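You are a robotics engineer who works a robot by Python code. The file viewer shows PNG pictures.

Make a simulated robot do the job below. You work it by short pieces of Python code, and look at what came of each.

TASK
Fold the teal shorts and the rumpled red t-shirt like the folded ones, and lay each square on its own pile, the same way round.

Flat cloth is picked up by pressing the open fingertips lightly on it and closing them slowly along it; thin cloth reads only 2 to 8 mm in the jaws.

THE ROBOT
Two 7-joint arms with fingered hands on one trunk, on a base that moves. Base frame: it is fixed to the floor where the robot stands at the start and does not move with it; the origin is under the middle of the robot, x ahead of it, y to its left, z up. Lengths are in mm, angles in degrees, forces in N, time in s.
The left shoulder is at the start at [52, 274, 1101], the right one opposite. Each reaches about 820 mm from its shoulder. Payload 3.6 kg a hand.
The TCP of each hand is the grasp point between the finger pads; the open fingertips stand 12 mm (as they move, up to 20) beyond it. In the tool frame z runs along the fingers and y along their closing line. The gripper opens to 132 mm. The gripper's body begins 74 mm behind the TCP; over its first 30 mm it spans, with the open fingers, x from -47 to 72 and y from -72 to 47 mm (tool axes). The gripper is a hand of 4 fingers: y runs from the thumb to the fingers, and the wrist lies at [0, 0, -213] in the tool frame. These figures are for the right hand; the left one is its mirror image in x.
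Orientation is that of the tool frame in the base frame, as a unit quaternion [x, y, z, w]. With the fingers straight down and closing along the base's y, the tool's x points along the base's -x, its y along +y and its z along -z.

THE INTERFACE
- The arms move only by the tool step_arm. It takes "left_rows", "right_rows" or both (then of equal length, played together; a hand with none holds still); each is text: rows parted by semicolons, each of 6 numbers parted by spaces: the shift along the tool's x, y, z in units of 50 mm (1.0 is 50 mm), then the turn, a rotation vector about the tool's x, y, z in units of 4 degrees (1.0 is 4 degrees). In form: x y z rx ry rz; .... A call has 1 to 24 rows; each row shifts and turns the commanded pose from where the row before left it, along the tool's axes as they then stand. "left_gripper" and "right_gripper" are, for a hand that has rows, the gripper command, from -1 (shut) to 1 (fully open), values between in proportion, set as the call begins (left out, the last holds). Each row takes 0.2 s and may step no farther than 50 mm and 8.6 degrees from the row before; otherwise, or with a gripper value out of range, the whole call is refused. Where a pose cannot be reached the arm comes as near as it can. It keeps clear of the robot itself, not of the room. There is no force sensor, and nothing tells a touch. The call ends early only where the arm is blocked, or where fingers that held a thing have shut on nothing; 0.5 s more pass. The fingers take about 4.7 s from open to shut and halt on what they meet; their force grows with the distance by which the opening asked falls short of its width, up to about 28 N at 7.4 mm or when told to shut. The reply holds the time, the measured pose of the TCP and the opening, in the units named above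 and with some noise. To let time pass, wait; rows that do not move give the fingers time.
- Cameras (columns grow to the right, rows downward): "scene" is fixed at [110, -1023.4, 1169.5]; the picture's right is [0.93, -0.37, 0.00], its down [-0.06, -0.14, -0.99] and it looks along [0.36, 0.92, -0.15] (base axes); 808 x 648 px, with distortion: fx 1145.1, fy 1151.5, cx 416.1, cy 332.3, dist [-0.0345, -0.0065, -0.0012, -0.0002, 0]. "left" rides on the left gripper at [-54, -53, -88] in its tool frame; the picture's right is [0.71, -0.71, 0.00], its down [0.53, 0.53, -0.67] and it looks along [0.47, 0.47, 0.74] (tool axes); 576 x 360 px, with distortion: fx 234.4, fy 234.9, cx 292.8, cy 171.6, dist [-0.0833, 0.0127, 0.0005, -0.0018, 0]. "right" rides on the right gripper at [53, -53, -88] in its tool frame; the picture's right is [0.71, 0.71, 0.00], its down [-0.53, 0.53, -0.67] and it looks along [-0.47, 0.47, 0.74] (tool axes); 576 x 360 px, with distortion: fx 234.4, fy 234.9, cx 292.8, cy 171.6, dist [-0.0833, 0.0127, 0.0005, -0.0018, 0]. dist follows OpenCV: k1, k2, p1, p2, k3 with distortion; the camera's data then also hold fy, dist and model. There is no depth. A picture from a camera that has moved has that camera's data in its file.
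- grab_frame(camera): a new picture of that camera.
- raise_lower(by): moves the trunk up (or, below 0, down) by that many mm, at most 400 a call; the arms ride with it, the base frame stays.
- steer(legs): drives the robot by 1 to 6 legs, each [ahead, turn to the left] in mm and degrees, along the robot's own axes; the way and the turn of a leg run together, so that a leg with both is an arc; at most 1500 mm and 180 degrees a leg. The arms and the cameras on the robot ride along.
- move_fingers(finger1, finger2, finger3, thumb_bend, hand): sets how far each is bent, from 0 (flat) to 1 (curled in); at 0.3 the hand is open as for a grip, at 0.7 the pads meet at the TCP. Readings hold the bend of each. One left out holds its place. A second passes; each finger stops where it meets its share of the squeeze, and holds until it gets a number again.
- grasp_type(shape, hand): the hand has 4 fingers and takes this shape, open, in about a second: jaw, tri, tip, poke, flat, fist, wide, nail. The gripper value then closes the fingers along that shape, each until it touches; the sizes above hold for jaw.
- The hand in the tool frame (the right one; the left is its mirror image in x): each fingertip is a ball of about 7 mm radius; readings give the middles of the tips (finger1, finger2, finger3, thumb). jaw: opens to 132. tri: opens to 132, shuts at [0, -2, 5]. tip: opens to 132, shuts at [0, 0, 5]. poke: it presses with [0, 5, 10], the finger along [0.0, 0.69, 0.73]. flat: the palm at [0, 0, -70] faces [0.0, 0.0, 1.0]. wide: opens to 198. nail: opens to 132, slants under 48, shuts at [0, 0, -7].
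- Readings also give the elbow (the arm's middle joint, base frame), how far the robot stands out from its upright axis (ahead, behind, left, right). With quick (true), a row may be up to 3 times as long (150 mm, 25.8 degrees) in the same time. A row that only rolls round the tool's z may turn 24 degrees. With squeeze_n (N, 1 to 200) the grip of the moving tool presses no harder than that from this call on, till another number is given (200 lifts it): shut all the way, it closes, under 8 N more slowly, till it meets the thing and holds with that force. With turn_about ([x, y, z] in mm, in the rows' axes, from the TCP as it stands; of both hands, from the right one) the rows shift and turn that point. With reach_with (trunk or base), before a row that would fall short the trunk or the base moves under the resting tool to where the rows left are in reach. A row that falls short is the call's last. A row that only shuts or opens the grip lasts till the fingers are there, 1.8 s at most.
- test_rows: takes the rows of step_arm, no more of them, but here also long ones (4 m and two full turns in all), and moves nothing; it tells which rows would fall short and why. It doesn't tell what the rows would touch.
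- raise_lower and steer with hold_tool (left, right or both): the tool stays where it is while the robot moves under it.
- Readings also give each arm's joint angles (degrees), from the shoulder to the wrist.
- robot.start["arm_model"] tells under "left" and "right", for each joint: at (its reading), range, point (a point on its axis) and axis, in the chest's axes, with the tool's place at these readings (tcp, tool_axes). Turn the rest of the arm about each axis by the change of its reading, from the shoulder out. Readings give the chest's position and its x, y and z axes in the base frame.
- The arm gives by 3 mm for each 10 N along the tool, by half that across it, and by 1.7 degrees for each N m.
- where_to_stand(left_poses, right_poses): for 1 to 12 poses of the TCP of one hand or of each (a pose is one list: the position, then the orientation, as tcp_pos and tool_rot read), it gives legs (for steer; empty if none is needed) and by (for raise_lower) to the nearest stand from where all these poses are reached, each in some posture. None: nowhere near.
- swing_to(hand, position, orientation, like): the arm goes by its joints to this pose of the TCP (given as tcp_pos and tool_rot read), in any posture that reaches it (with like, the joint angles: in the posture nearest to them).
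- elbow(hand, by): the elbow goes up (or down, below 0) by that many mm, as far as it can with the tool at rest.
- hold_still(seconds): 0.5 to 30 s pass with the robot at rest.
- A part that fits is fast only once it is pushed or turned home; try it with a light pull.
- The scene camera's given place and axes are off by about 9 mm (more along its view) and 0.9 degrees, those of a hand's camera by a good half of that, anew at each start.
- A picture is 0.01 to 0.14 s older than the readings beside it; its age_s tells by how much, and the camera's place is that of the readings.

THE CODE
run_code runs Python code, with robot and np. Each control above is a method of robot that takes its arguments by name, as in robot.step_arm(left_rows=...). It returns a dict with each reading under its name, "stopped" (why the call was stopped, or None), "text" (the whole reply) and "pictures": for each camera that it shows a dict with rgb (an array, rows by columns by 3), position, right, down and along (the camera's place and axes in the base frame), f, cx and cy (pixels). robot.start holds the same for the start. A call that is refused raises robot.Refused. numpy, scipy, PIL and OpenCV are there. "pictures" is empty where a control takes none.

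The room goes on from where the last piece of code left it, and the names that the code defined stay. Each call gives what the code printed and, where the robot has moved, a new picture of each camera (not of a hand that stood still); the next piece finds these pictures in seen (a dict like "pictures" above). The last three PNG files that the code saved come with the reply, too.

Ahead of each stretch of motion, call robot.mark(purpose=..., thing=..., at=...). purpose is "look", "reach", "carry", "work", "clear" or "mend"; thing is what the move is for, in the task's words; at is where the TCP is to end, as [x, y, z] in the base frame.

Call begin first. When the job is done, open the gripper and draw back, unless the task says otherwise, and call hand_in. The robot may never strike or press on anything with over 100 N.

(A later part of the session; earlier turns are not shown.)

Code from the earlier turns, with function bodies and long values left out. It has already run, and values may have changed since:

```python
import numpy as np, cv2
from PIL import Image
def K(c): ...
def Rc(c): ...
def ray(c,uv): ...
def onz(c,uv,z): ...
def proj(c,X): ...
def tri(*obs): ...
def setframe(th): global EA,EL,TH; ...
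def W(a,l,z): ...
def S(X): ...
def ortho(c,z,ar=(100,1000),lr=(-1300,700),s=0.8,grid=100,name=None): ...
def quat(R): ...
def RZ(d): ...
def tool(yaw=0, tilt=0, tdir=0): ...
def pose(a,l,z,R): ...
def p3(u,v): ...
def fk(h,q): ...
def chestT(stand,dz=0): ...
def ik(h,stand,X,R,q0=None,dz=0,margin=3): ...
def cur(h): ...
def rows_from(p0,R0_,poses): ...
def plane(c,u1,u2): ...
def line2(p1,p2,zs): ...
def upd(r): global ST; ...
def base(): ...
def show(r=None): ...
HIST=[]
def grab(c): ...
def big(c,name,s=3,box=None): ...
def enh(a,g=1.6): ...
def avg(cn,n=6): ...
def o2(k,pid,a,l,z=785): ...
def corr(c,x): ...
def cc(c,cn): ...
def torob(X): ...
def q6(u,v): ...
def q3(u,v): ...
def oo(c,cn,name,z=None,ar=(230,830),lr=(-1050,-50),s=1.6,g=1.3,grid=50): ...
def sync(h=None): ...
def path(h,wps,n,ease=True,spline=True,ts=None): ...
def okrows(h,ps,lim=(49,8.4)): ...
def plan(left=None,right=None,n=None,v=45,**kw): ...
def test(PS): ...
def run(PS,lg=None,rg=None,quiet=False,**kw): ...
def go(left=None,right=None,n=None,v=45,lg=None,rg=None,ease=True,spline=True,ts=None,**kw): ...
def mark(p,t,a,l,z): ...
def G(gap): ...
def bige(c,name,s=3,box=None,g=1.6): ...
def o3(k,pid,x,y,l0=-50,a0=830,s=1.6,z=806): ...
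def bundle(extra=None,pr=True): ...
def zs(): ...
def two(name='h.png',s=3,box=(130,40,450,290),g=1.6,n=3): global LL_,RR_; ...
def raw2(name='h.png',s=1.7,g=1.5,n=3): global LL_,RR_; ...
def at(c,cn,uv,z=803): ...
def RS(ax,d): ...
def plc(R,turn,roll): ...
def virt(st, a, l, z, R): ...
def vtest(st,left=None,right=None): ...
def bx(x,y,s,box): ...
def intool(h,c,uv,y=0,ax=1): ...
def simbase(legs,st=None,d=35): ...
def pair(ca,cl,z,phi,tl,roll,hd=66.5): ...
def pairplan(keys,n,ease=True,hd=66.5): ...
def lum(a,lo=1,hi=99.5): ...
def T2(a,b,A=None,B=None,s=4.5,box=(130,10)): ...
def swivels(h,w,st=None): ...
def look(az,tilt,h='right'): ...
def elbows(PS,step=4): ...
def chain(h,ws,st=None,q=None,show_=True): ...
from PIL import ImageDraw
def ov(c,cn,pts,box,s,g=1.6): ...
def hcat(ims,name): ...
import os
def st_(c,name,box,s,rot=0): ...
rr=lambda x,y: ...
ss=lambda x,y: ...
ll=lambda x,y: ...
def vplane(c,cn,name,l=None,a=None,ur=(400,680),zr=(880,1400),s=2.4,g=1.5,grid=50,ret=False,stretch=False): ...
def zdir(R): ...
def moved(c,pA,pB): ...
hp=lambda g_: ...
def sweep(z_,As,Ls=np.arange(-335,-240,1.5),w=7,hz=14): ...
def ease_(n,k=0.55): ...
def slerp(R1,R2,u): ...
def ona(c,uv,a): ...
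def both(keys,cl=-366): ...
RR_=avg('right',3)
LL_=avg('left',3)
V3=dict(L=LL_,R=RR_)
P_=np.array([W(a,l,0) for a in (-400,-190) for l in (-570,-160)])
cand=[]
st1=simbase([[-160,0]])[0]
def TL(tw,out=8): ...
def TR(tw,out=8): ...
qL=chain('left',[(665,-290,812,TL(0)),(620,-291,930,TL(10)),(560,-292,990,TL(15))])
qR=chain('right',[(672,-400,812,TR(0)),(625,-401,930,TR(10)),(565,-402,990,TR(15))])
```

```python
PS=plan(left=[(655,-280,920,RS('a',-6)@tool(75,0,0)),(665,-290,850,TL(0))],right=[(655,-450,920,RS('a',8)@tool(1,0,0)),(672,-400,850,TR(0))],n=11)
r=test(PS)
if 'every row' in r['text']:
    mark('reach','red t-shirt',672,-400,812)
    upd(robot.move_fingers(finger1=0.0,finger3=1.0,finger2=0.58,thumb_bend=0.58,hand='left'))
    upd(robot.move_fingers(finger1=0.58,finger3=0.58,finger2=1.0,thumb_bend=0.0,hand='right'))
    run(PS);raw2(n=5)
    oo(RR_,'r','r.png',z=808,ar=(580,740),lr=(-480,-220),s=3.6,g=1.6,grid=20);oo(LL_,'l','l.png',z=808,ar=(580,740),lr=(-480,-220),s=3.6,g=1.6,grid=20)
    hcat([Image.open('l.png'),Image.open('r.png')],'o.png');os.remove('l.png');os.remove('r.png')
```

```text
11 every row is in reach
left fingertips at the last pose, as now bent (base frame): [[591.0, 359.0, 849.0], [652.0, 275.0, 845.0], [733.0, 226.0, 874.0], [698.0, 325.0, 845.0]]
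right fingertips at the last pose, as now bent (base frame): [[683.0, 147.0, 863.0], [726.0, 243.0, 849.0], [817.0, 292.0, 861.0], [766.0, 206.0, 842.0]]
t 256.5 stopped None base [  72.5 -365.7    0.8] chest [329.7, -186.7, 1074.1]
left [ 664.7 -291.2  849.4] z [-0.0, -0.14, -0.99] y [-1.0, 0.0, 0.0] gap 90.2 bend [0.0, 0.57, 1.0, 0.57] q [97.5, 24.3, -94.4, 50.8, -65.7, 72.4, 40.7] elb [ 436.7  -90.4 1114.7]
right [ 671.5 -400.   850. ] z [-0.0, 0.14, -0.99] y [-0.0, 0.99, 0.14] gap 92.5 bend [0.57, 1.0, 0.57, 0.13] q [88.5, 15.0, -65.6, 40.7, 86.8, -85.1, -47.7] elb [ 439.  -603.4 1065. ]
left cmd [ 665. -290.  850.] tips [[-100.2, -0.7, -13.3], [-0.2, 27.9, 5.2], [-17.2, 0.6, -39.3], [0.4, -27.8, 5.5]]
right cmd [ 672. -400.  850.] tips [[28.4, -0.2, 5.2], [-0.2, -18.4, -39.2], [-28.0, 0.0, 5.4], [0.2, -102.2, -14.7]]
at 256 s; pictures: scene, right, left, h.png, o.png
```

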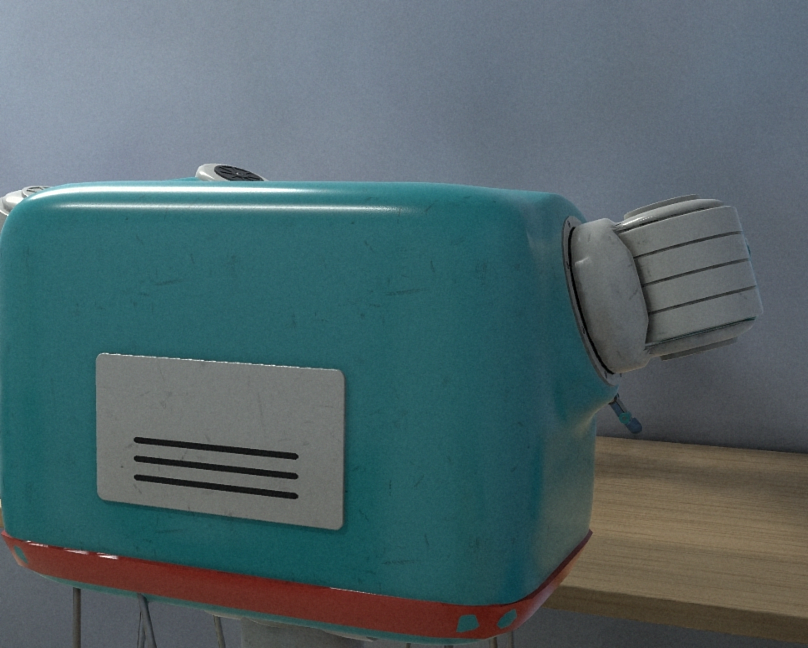

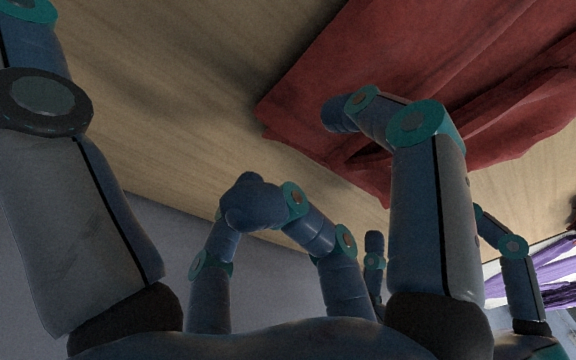

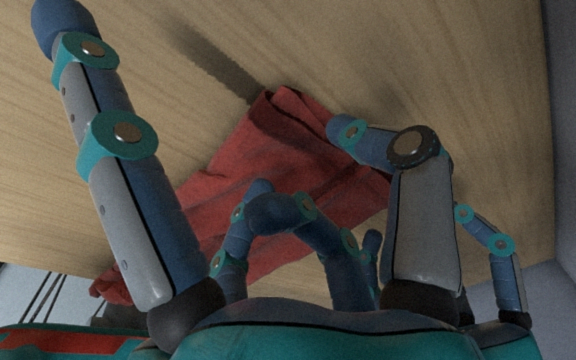

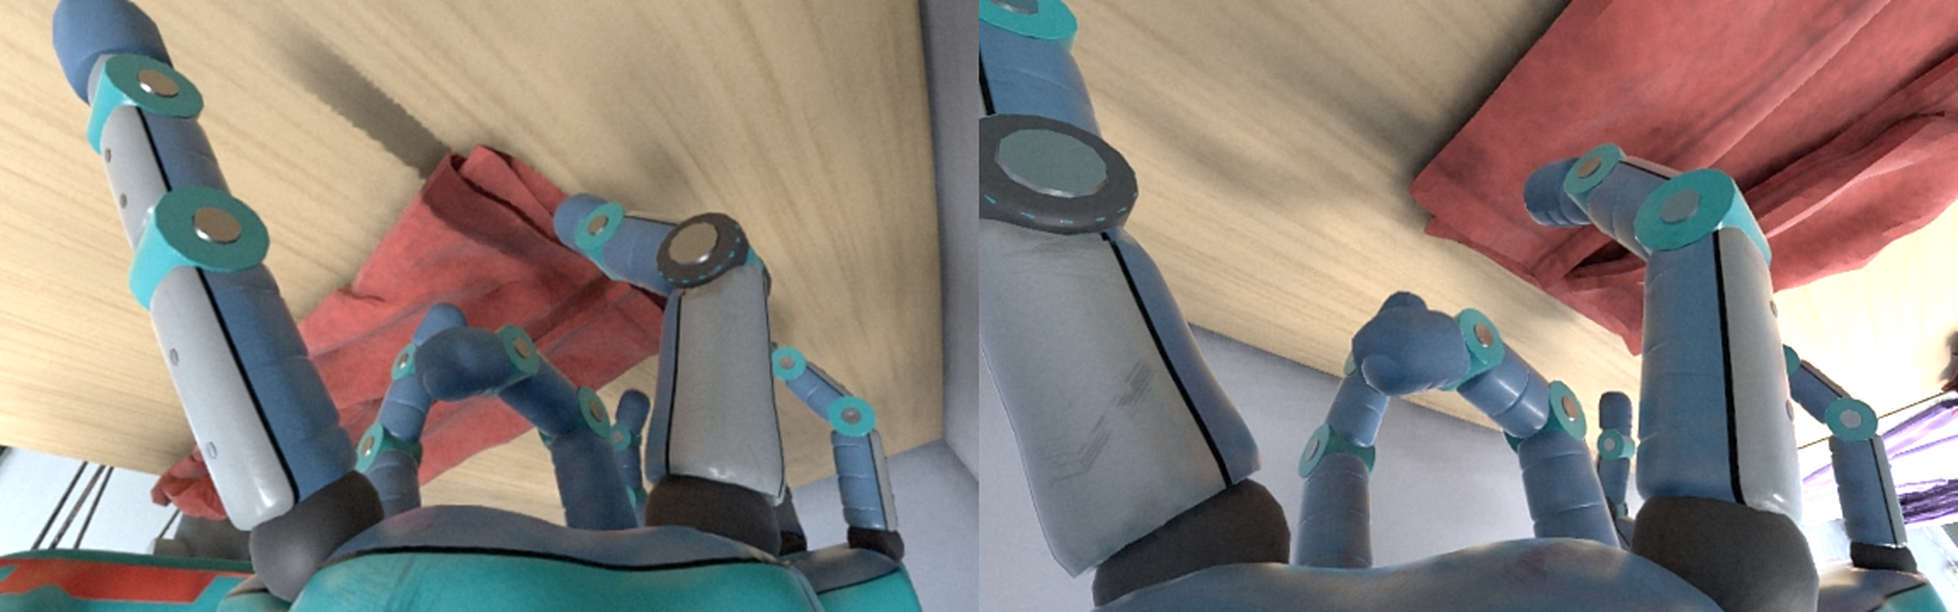

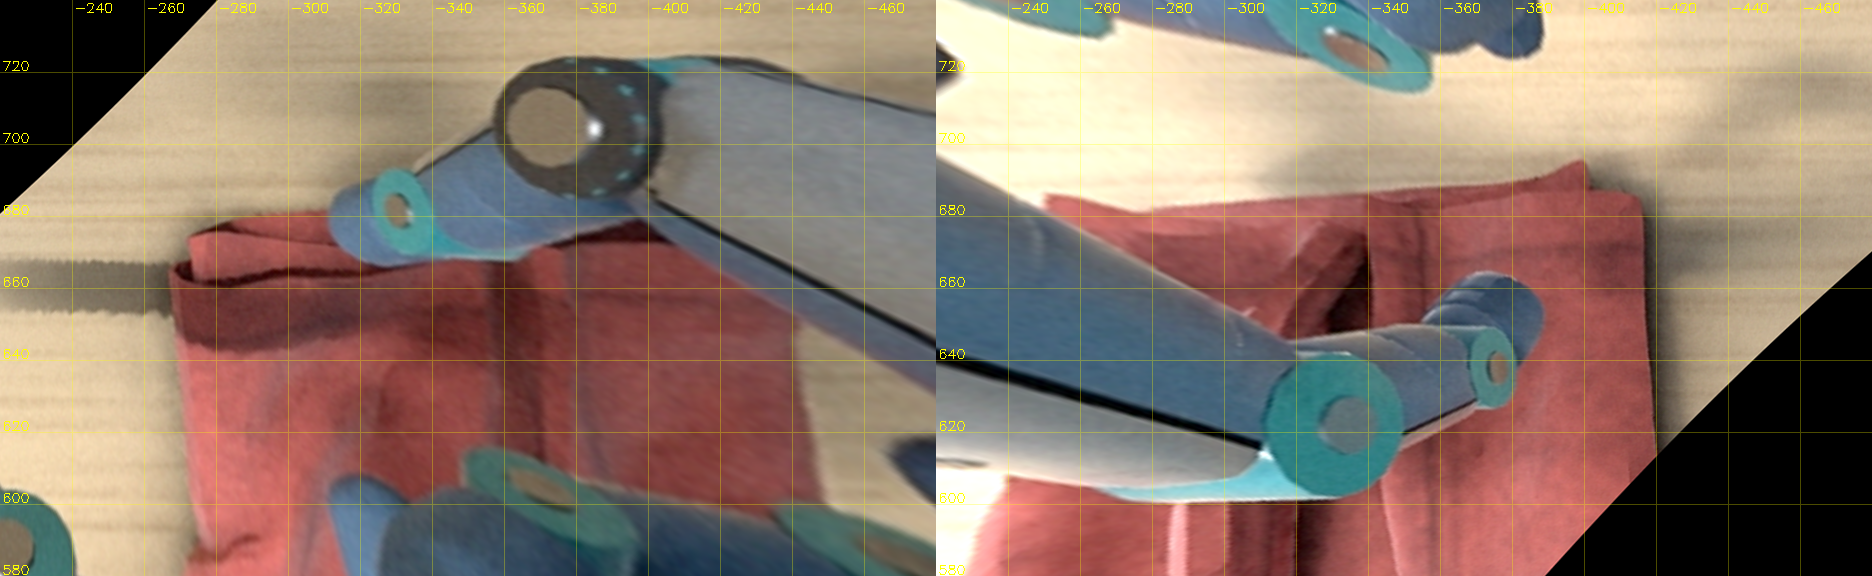

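```python
go(left=[(666,-288,812,TL(0,7))],right=[(673,-398,812,TR(0,7))],n=4,quiet=True)
r=upd(robot.move_fingers(finger2=0.66,thumb_bend=0.66,hand='left'))
r=upd(robot.move_fingers(finger1=0.66,finger3=0.66,hand='right'))
r=upd(robot.move_fingers(finger2=0.79,thumb_bend=0.79,hand='left'))
r=upd(robot.move_fingers(finger1=0.79,finger3=0.79,hand='right'));print(r['left_fingertips'],r['right_fingertips'])
two(g=1.9)
```

```text
[[-100.2, -0.7, -13.3], [-0.1, 11.4, 4.1], [-17.2, 0.6, -39.3], [-0.5, -4.5, 2.1]] [[7.3, 0.3, 1.9], [-0.2, -18.4, -39.2], [-10.0, -0.4, 3.1], [0.2, -102.2, -14.7]]
at 262 s; pictures: scene, right, left, h.png
```

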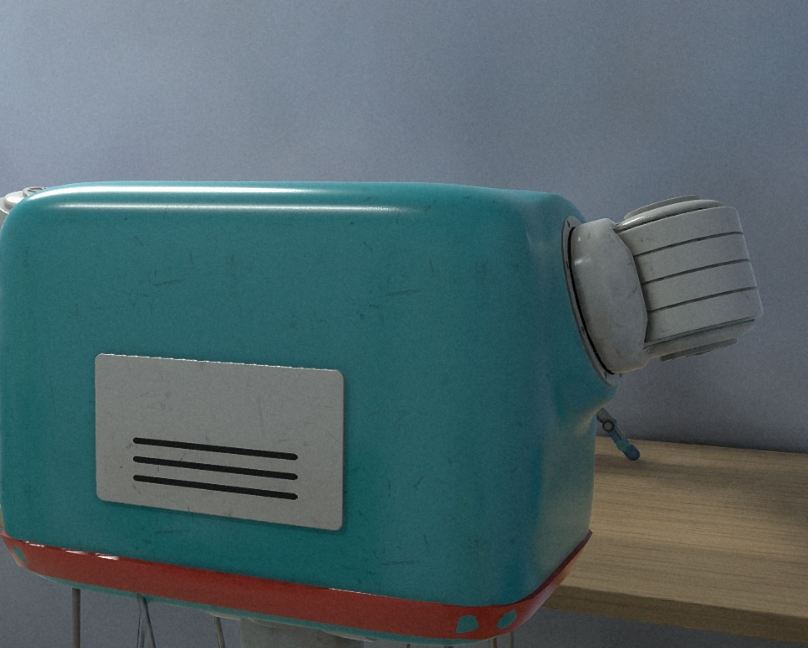

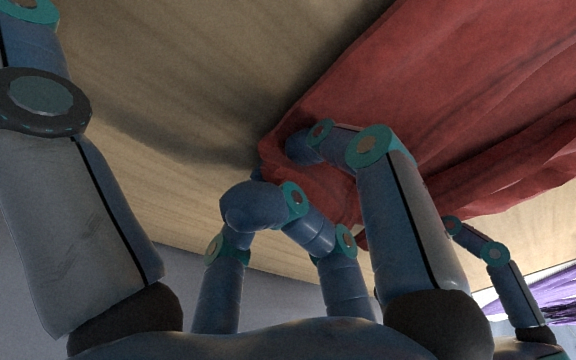

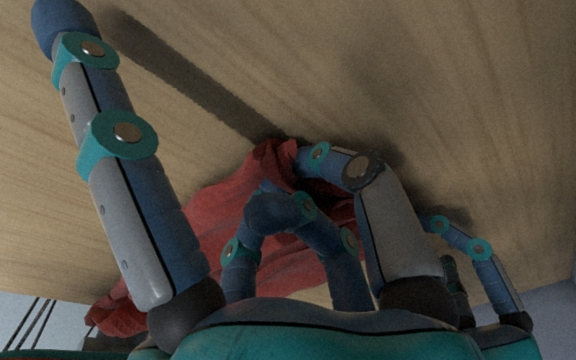

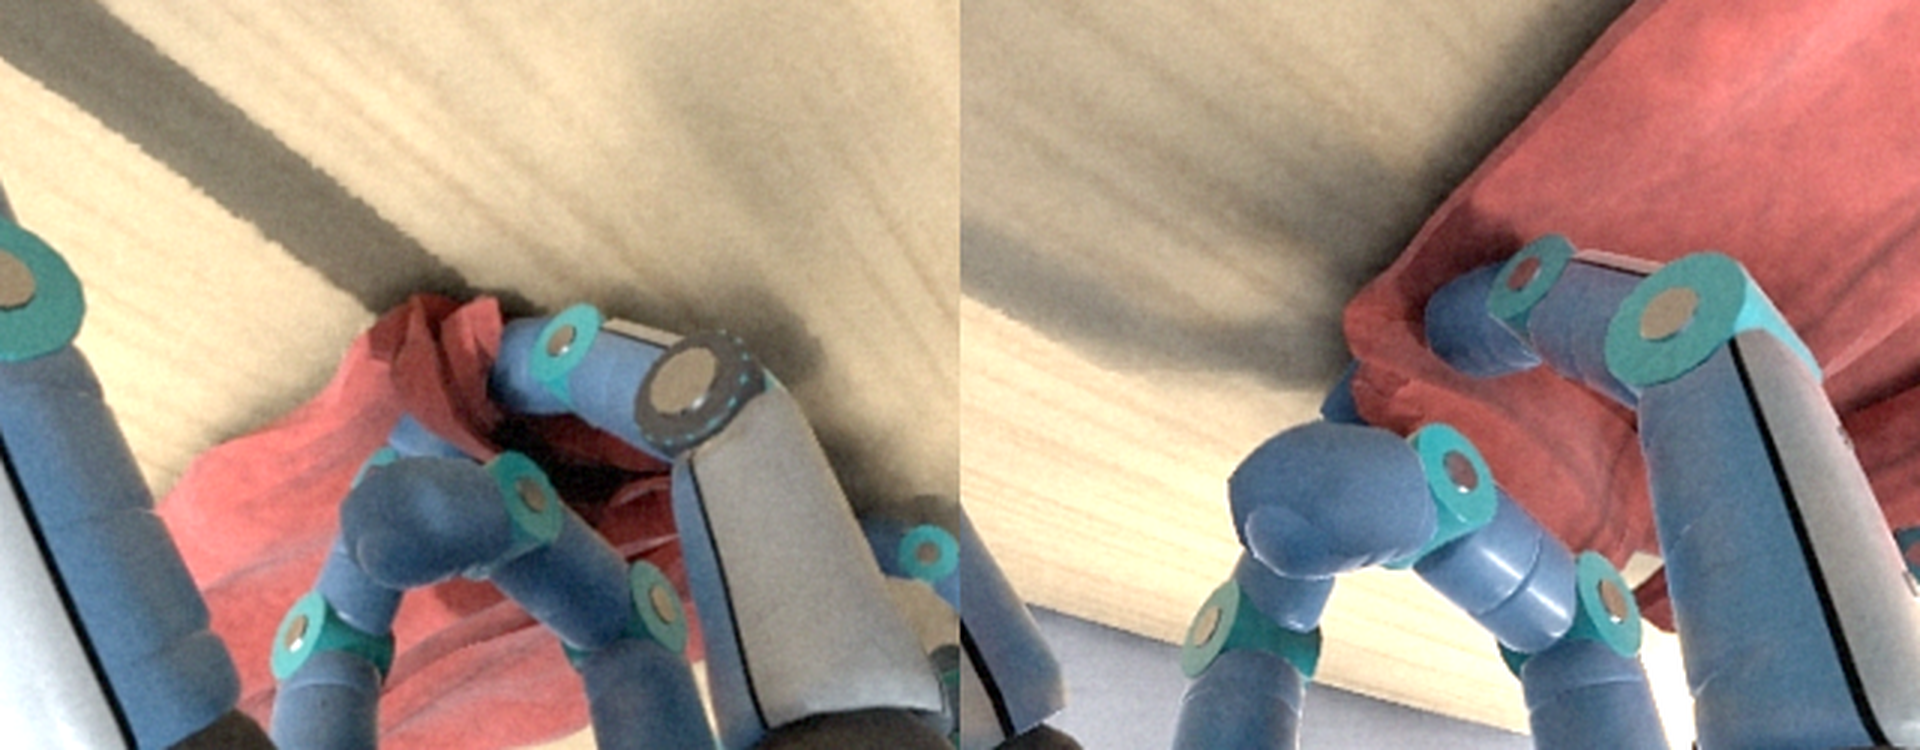

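```python
PS=plan(left=[(660,-289,850,TL(2)),(625,-290,910,TL(8)),(560,-292,950,TL(14))],right=[(667,-399,850,TR(2)),(630,-400,910,TR(8)),(563,-402,950,TR(14))],n=10)
r=test(PS)
if 'every row' in r['text']:
    mark('work','red t-shirt',563,-402,950)
    run(PS);raw2(n=4)
```

```text
10 every row is in reach
left fingertips at the last pose, as now bent (base frame): [[521.0, 281.0, 949.0], [588.0, 204.0, 944.0], [572.0, 221.0, 985.0], [598.0, 215.0, 949.0]]
right fingertips at the last pose, as now bent (base frame): [[673.0, 135.0, 946.0], [688.0, 117.0, 985.0], [683.0, 147.0, 949.0], [753.0, 69.0, 950.0]]
t 264.6 stopped None base [  72.5 -365.7    0.8] chest [329.3, -186.8, 1075.0]
left [ 559.4 -292.2  949.7] z [0.24, -0.14, -0.96] y [-0.97, 0.0, -0.24] gap 85.8 bend [0.0, 0.68, 1.0, 0.72] q [115.1, 45.7, -98.5, 101.9, -77.7, 60.0, 75.1] elb [ 393.3   -8.  1234. ]
right [ 562.9 -402.4  950. ] z [0.24, 0.14, -0.96] y [-0.03, 0.99, 0.14] gap 88.3 bend [0.72, 1.0, 0.69, 0.17] q [90.6, 36.1, -64.0, 97.5, 81.4, -87.8, -10.8] elb [ 436.2 -709.5 1113.1]
left cmd [ 560. -292.  950.] tips [[-100.2, -0.7, -13.3], [-0.1, 11.4, 4.1], [-17.2, 0.6, -39.3], [0.8, -2.9, 2.6]]
right cmd [ 563. -402.  950.] tips [[5.5, -0.5, 1.9], [-0.2, -18.4, -39.2], [-9.0, -0.3, 4.3], [0.2, -102.2, -14.7]]
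at 266 s; pictures: scene, right, left, h.png
```

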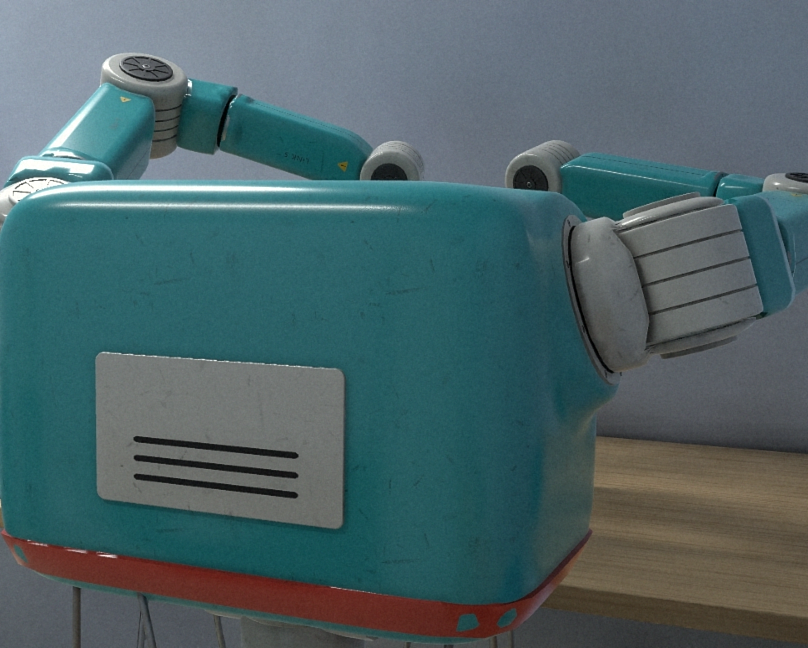

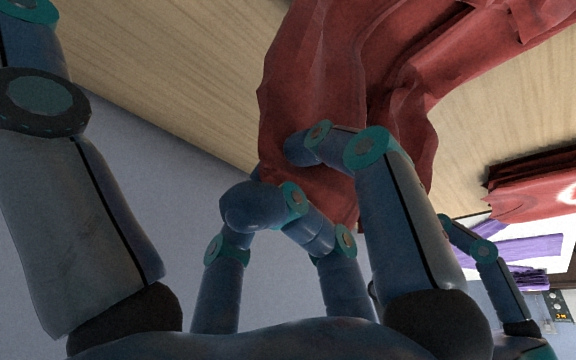

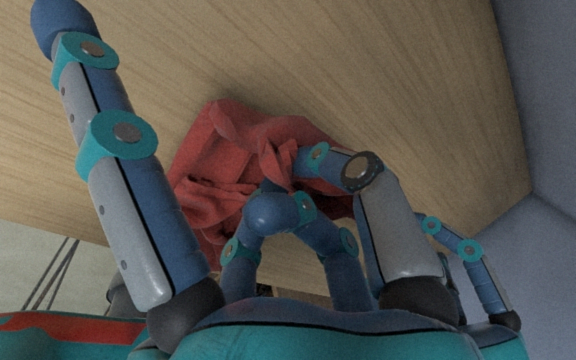

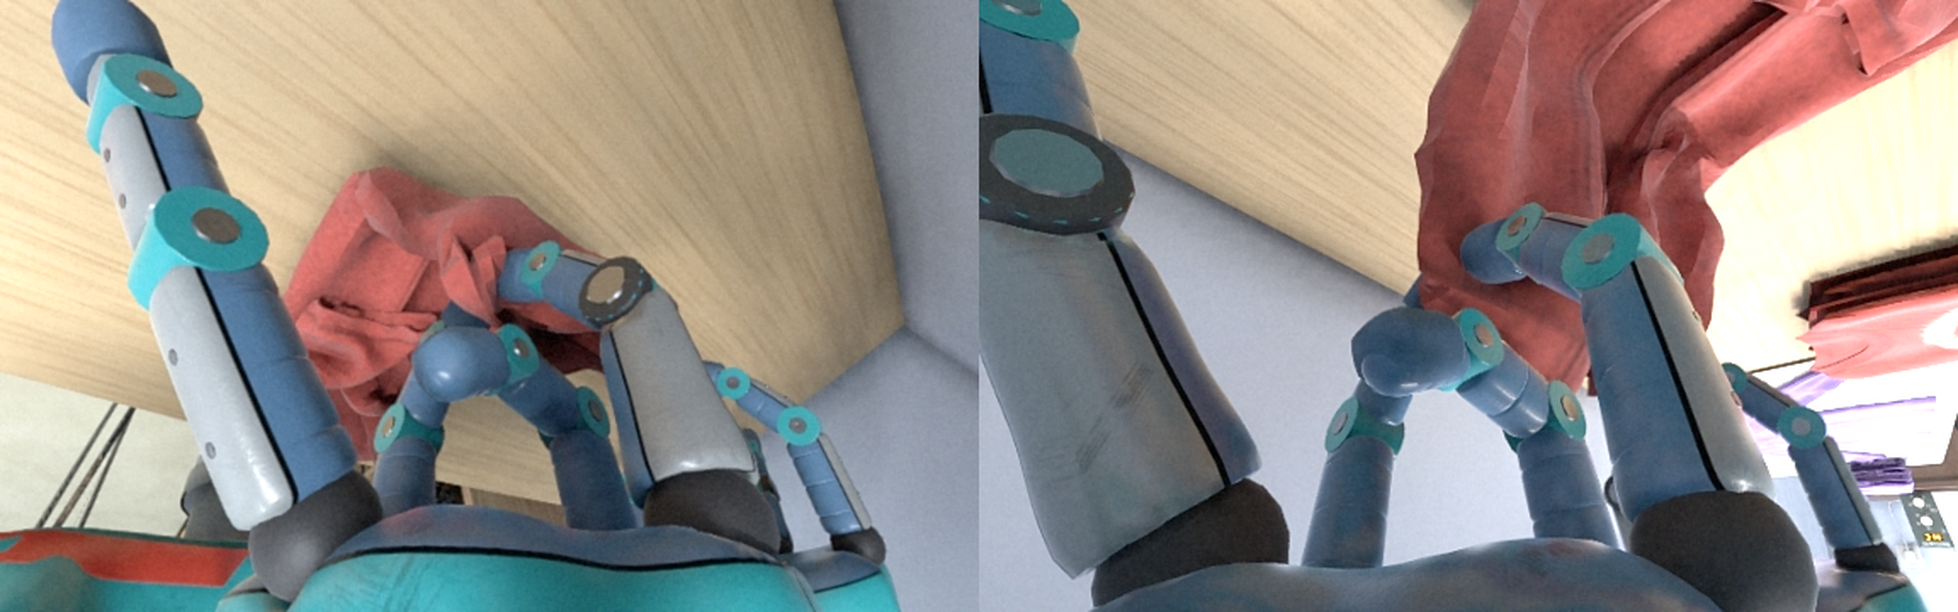

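```python
mark('work','red t-shirt',403,-404,950)
r=upd(robot.steer(legs=[[-160,0]]));print(r['stopped']);sync();show()
raw2(n=4)
oo(RR_,'r','r.png',z=810,ar=(220,560),lr=(-500,-200),s=3,g=1.7);oo(LL_,'l','l.png',z=810,ar=(220,560),lr=(-500,-200),s=3,g=1.7)
hcat([Image.open('l.png'),Image.open('r.png')],'o.png');os.remove('l.png');os.remove('r.png')
```

```text
None
t 267.3 stopped None base [ -89.  -365.1    0.7] chest [219.7, -307.0, 1074.9]
left [ 396.3 -291.5  950.4] z [0.24, -0.14, -0.96] y [-0.97, -0.0, -0.24] gap 85.8 bend [0.0, 0.68, 1.0, 0.72] q [115.1, 45.7, -98.5, 101.8, -77.5, 60.1, 74.9] elb [ 229.5   -8.1 1233.9]
right [ 400.4 -401.7  950.5] z [0.24, 0.14, -0.96] y [-0.04, 0.99, 0.14] gap 88.3 bend [0.72, 1.0, 0.69, 0.17] q [90.6, 36.0, -64.0, 97.4, 81.4, -87.8, -10.9] elb [ 274.8 -709.1 1112. ]
at 268 s; pictures: scene, right, left, h.png, o.png
```

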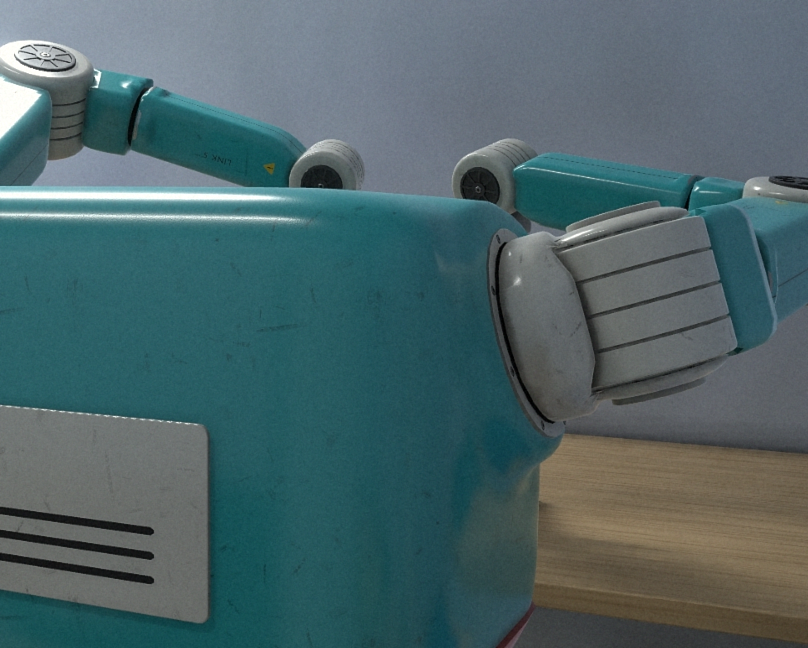

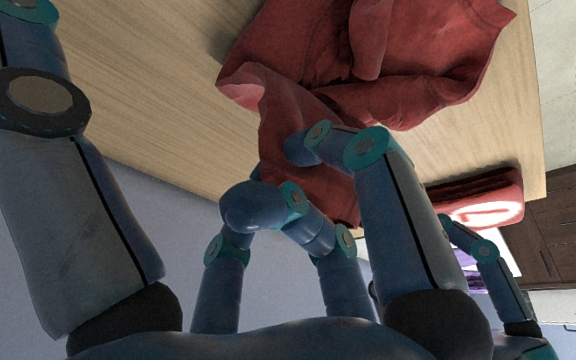

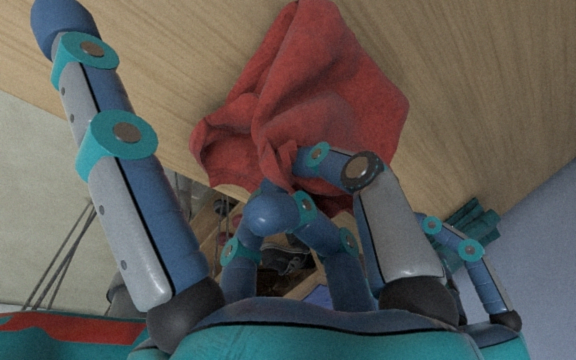

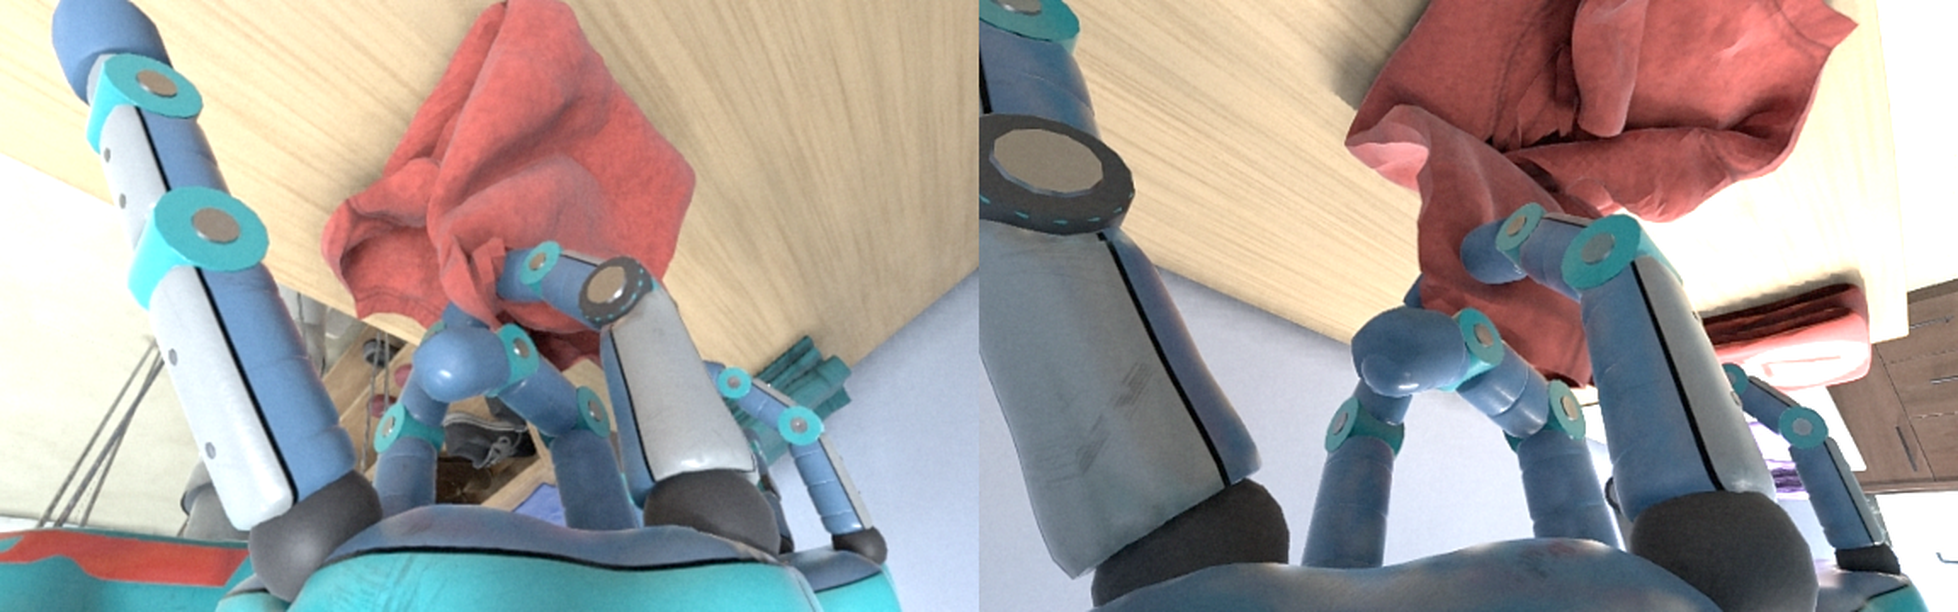

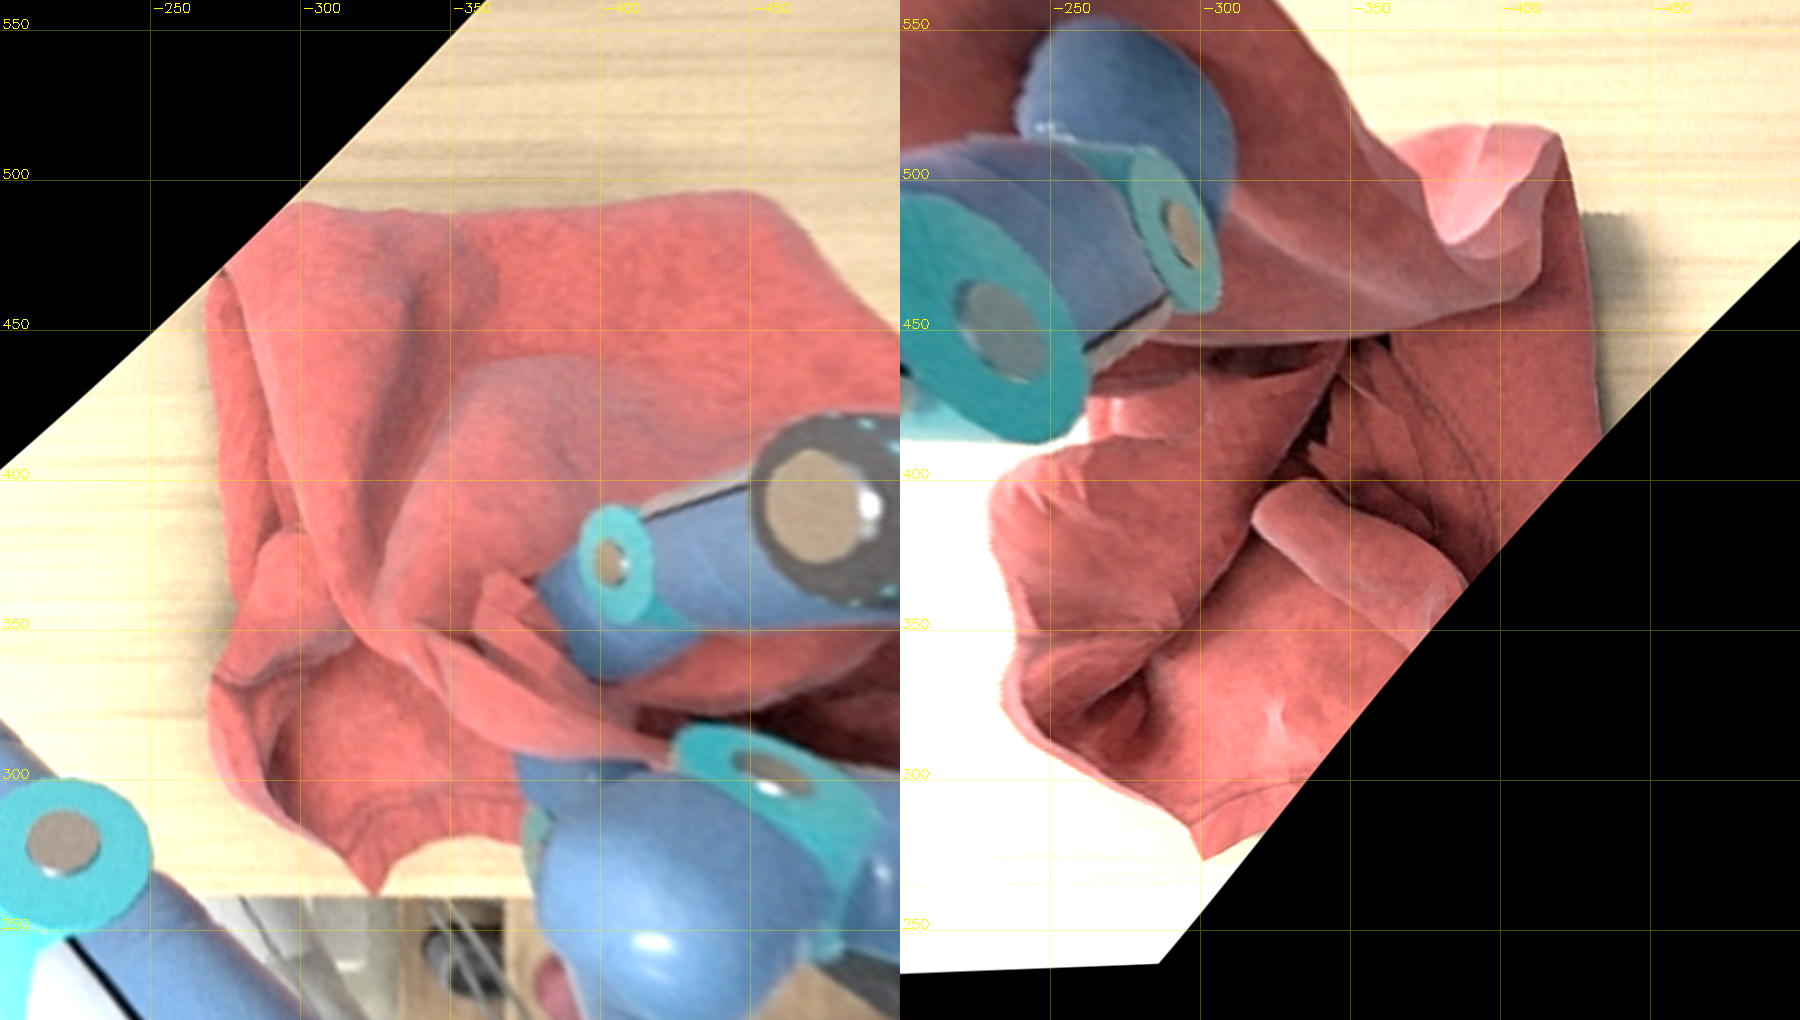

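```python
PS=plan(left=[(345,-294,910,TL(20)),(308,-296,848,TL(24))],right=[(345,-404,910,TR(20)),(304,-406,848,TR(24))],n=8)
r=test(PS)
if 'every row' in r['text']:
    mark('work','red t-shirt',304,-406,848)
    run(PS);raw2(n=4)
    oo(RR_,'r','r.png',z=815,ar=(220,560),lr=(-500,-200),s=3,g=1.7);oo(LL_,'l','l.png',z=815,ar=(220,560),lr=(-500,-200),s=3,g=1.7)
    hcat([Image.open('l.png'),Image.open('r.png')],'o.png');os.remove('l.png');os.remove('r.png')
```

```text
8 every row is in reach
left fingertips at the last pose, as now bent (base frame): [[353.0, 94.0, 847.0], [421.0, 18.0, 840.0], [400.0, 29.0, 881.0], [429.0, 27.0, 847.0]]
right fingertips at the last pose, as now bent (base frame): [[501.0, -56.0, 843.0], [512.0, -79.0, 880.0], [511.0, -45.0, 847.0], [580.0, -123.0, 848.0]]
t 269.7 stopped None base [ -89.  -365.1    0.7] chest [220.2, -306.7, 1075.3]
left [ 308.7 -296.3  848. ] z [0.4, -0.14, -0.9] y [-0.91, -0.0, -0.41] gap 86.0 bend [0.0, 0.68, 1.0, 0.72] q [110.8, 40.0, -107.3, 127.3, -117.7, 56.8, 118.7] elb [ 247.4  -28.5 1204. ]
right [ 304.3 -406.2  847.1] z [0.4, 0.14, -0.91] y [-0.06, 0.99, 0.13] gap 88.2 bend [0.72, 1.0, 0.69, 0.17] q [80.7, 35.0, -75.6, 124.8, 56.1, -87.8, 15.2] elb [ 270.7 -719.3 1052.2]
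left cmd [ 308. -296.  848.] tips [[-100.2, -0.7, -13.3], [-0.1, 11.4, 4.1], [-17.2, 0.6, -39.3], [0.8, -2.9, 2.6]]
right cmd [ 304. -406.  848.] tips [[6.4, 0.3, 1.3], [-0.2, -18.4, -39.2], [-11.1, 0.5, 4.0], [0.2, -102.2, -14.7]]
at 270 s; pictures: scene, right, left, h.png, o.png
```

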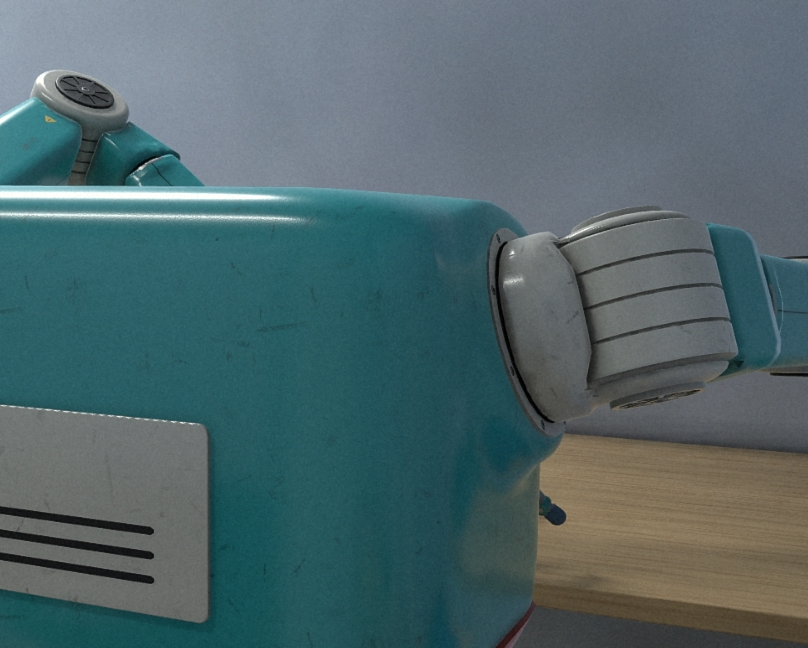

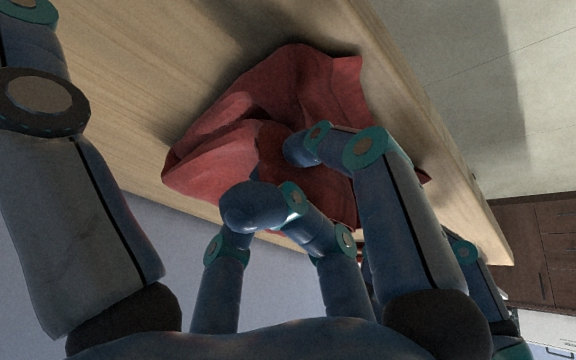

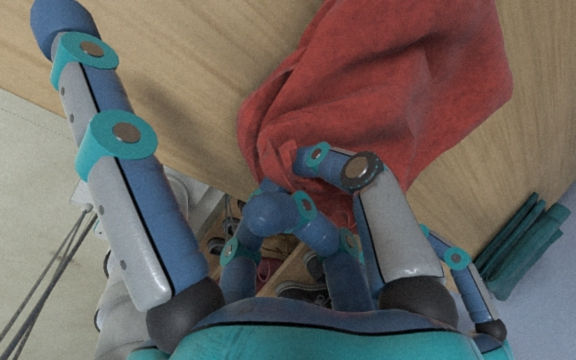

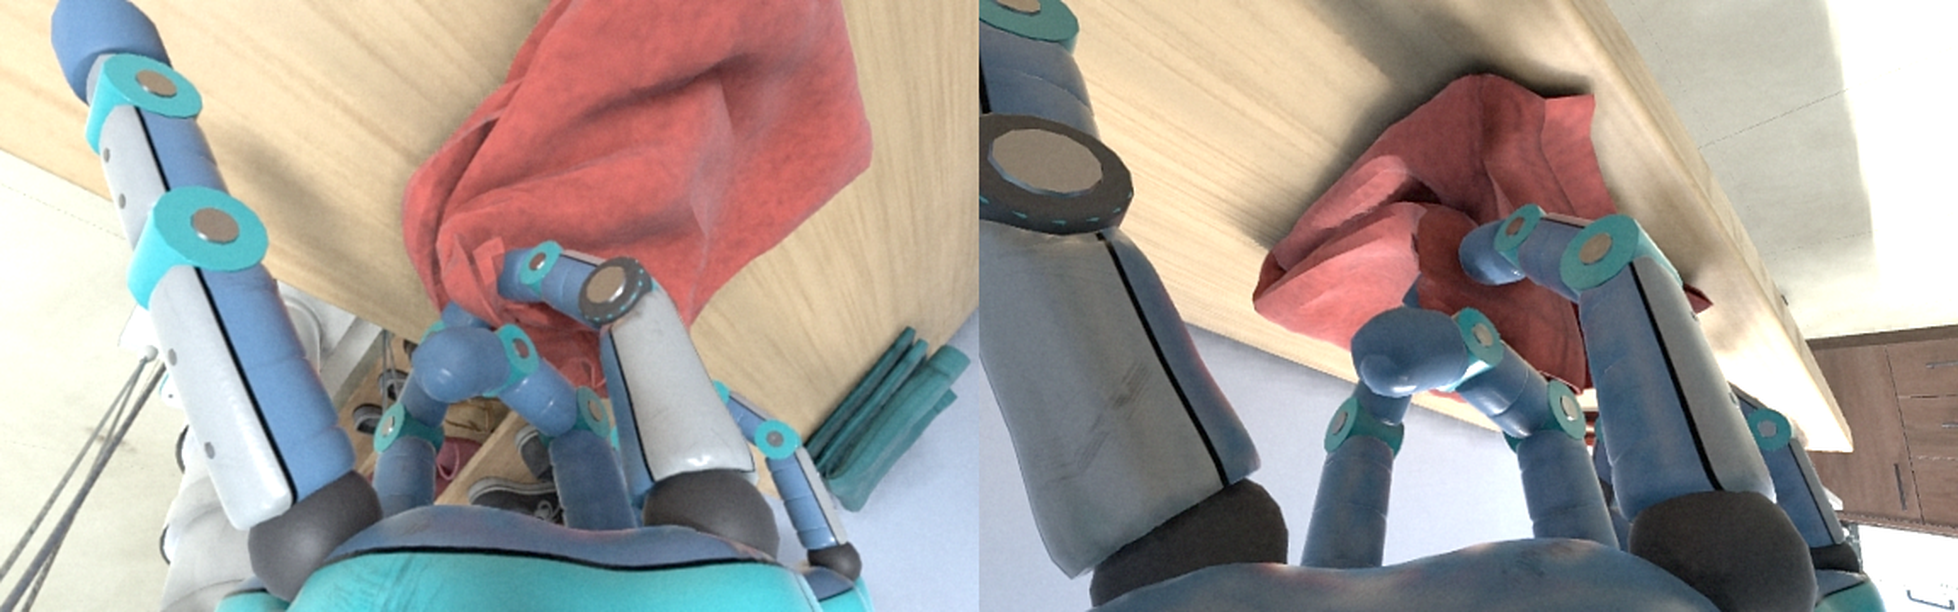

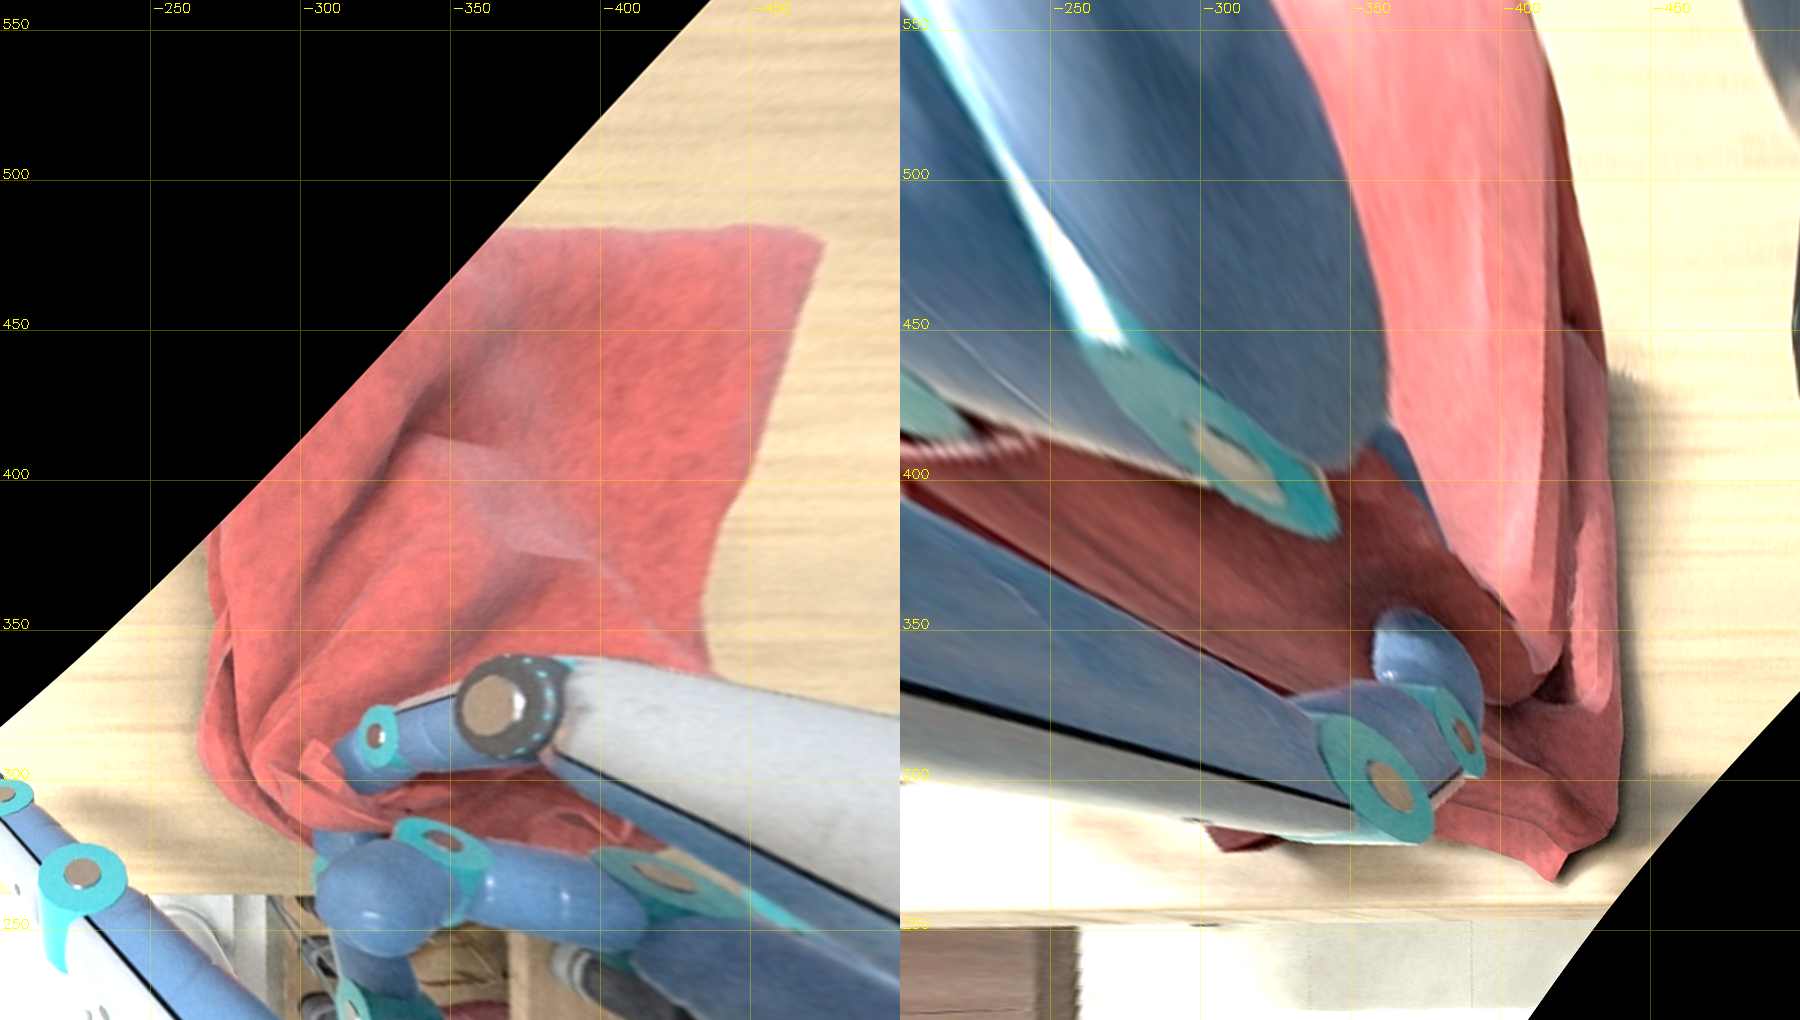

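```python
go(left=[(307,-296,836,TL(24))],right=[(302,-406,834,TR(24))],n=2,quiet=True)
upd(robot.move_fingers(finger2=0.54,thumb_bend=0.63,hand='left'))
upd(robot.move_fingers(finger1=0.54,finger3=0.63,hand='right'))
PS=plan(left=[(284,-296,836,TL(18)),(282,-296,862,TL(10)),(296,-297,870,TL(2))],right=[(277,-406,832,TR(18)),(275,-408,860,TR(10)),(286,-412,870,TR(2))],n=9)
r=test(PS)
if 'every row' in r['text']:
    run(PS);raw2(n=4)
    oo(RR_,'r','r.png',z=815,ar=(220,560),lr=(-500,-200),s=3,g=1.7);oo(LL_,'l','l.png',z=815,ar=(220,560),lr=(-500,-200),s=3,g=1.7)
    hcat([Image.open('l.png'),Image.open('r.png')],'o.png');os.remove('l.png');os.remove('r.png')
```

```text
9 every row is in reach
left fingertips at the last pose, as now bent (base frame): [[345.0, 84.0, 869.0], [398.0, -9.0, 863.0], [402.0, 30.0, 906.0], [432.0, 28.0, 865.0]]
right fingertips at the last pose, as now bent (base frame): [[475.0, -92.0, 863.0], [513.0, -87.0, 906.0], [509.0, -56.0, 865.0], [572.0, -140.0, 870.0]]
t 275.4 stopped None base [ -89.  -365.1    0.7] chest [220.1, -306.7, 1075.1]
left [ 296.3 -297.3  870.1] z [0.04, -0.14, -0.99] y [-1.0, -0.0, -0.04] gap 87.8 bend [0.0, 0.54, 1.0, 0.63] q [110.1, 43.7, -101.5, 115.3, -79.0, 54.9, 87.2] elb [ 241.6   -9.2 1207. ]
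right [ 286.2 -411.5  869.8] z [0.04, 0.14, -0.99] y [-0.0, 0.99, 0.14] gap 93.8 bend [0.54, 1.0, 0.63, 0.17] q [80.3, 36.8, -66.3, 115.3, 82.9, -87.4, 3.9] elb [ 268.5 -730.  1056.9]
left cmd [ 296. -297.  870.] tips [[-100.2, -0.7, -13.3], [-0.5, 32.7, 5.9], [-17.2, 0.6, -39.3], [-0.5, -18.3, 4.8]]
right cmd [ 286. -412.  870.] tips [[33.0, -0.2, 5.6], [-0.2, -18.4, -39.2], [-19.0, -0.5, 5.3], [0.2, -102.2, -14.7]]
at 275 s; pictures: scene, right, left, h.png, o.png
```

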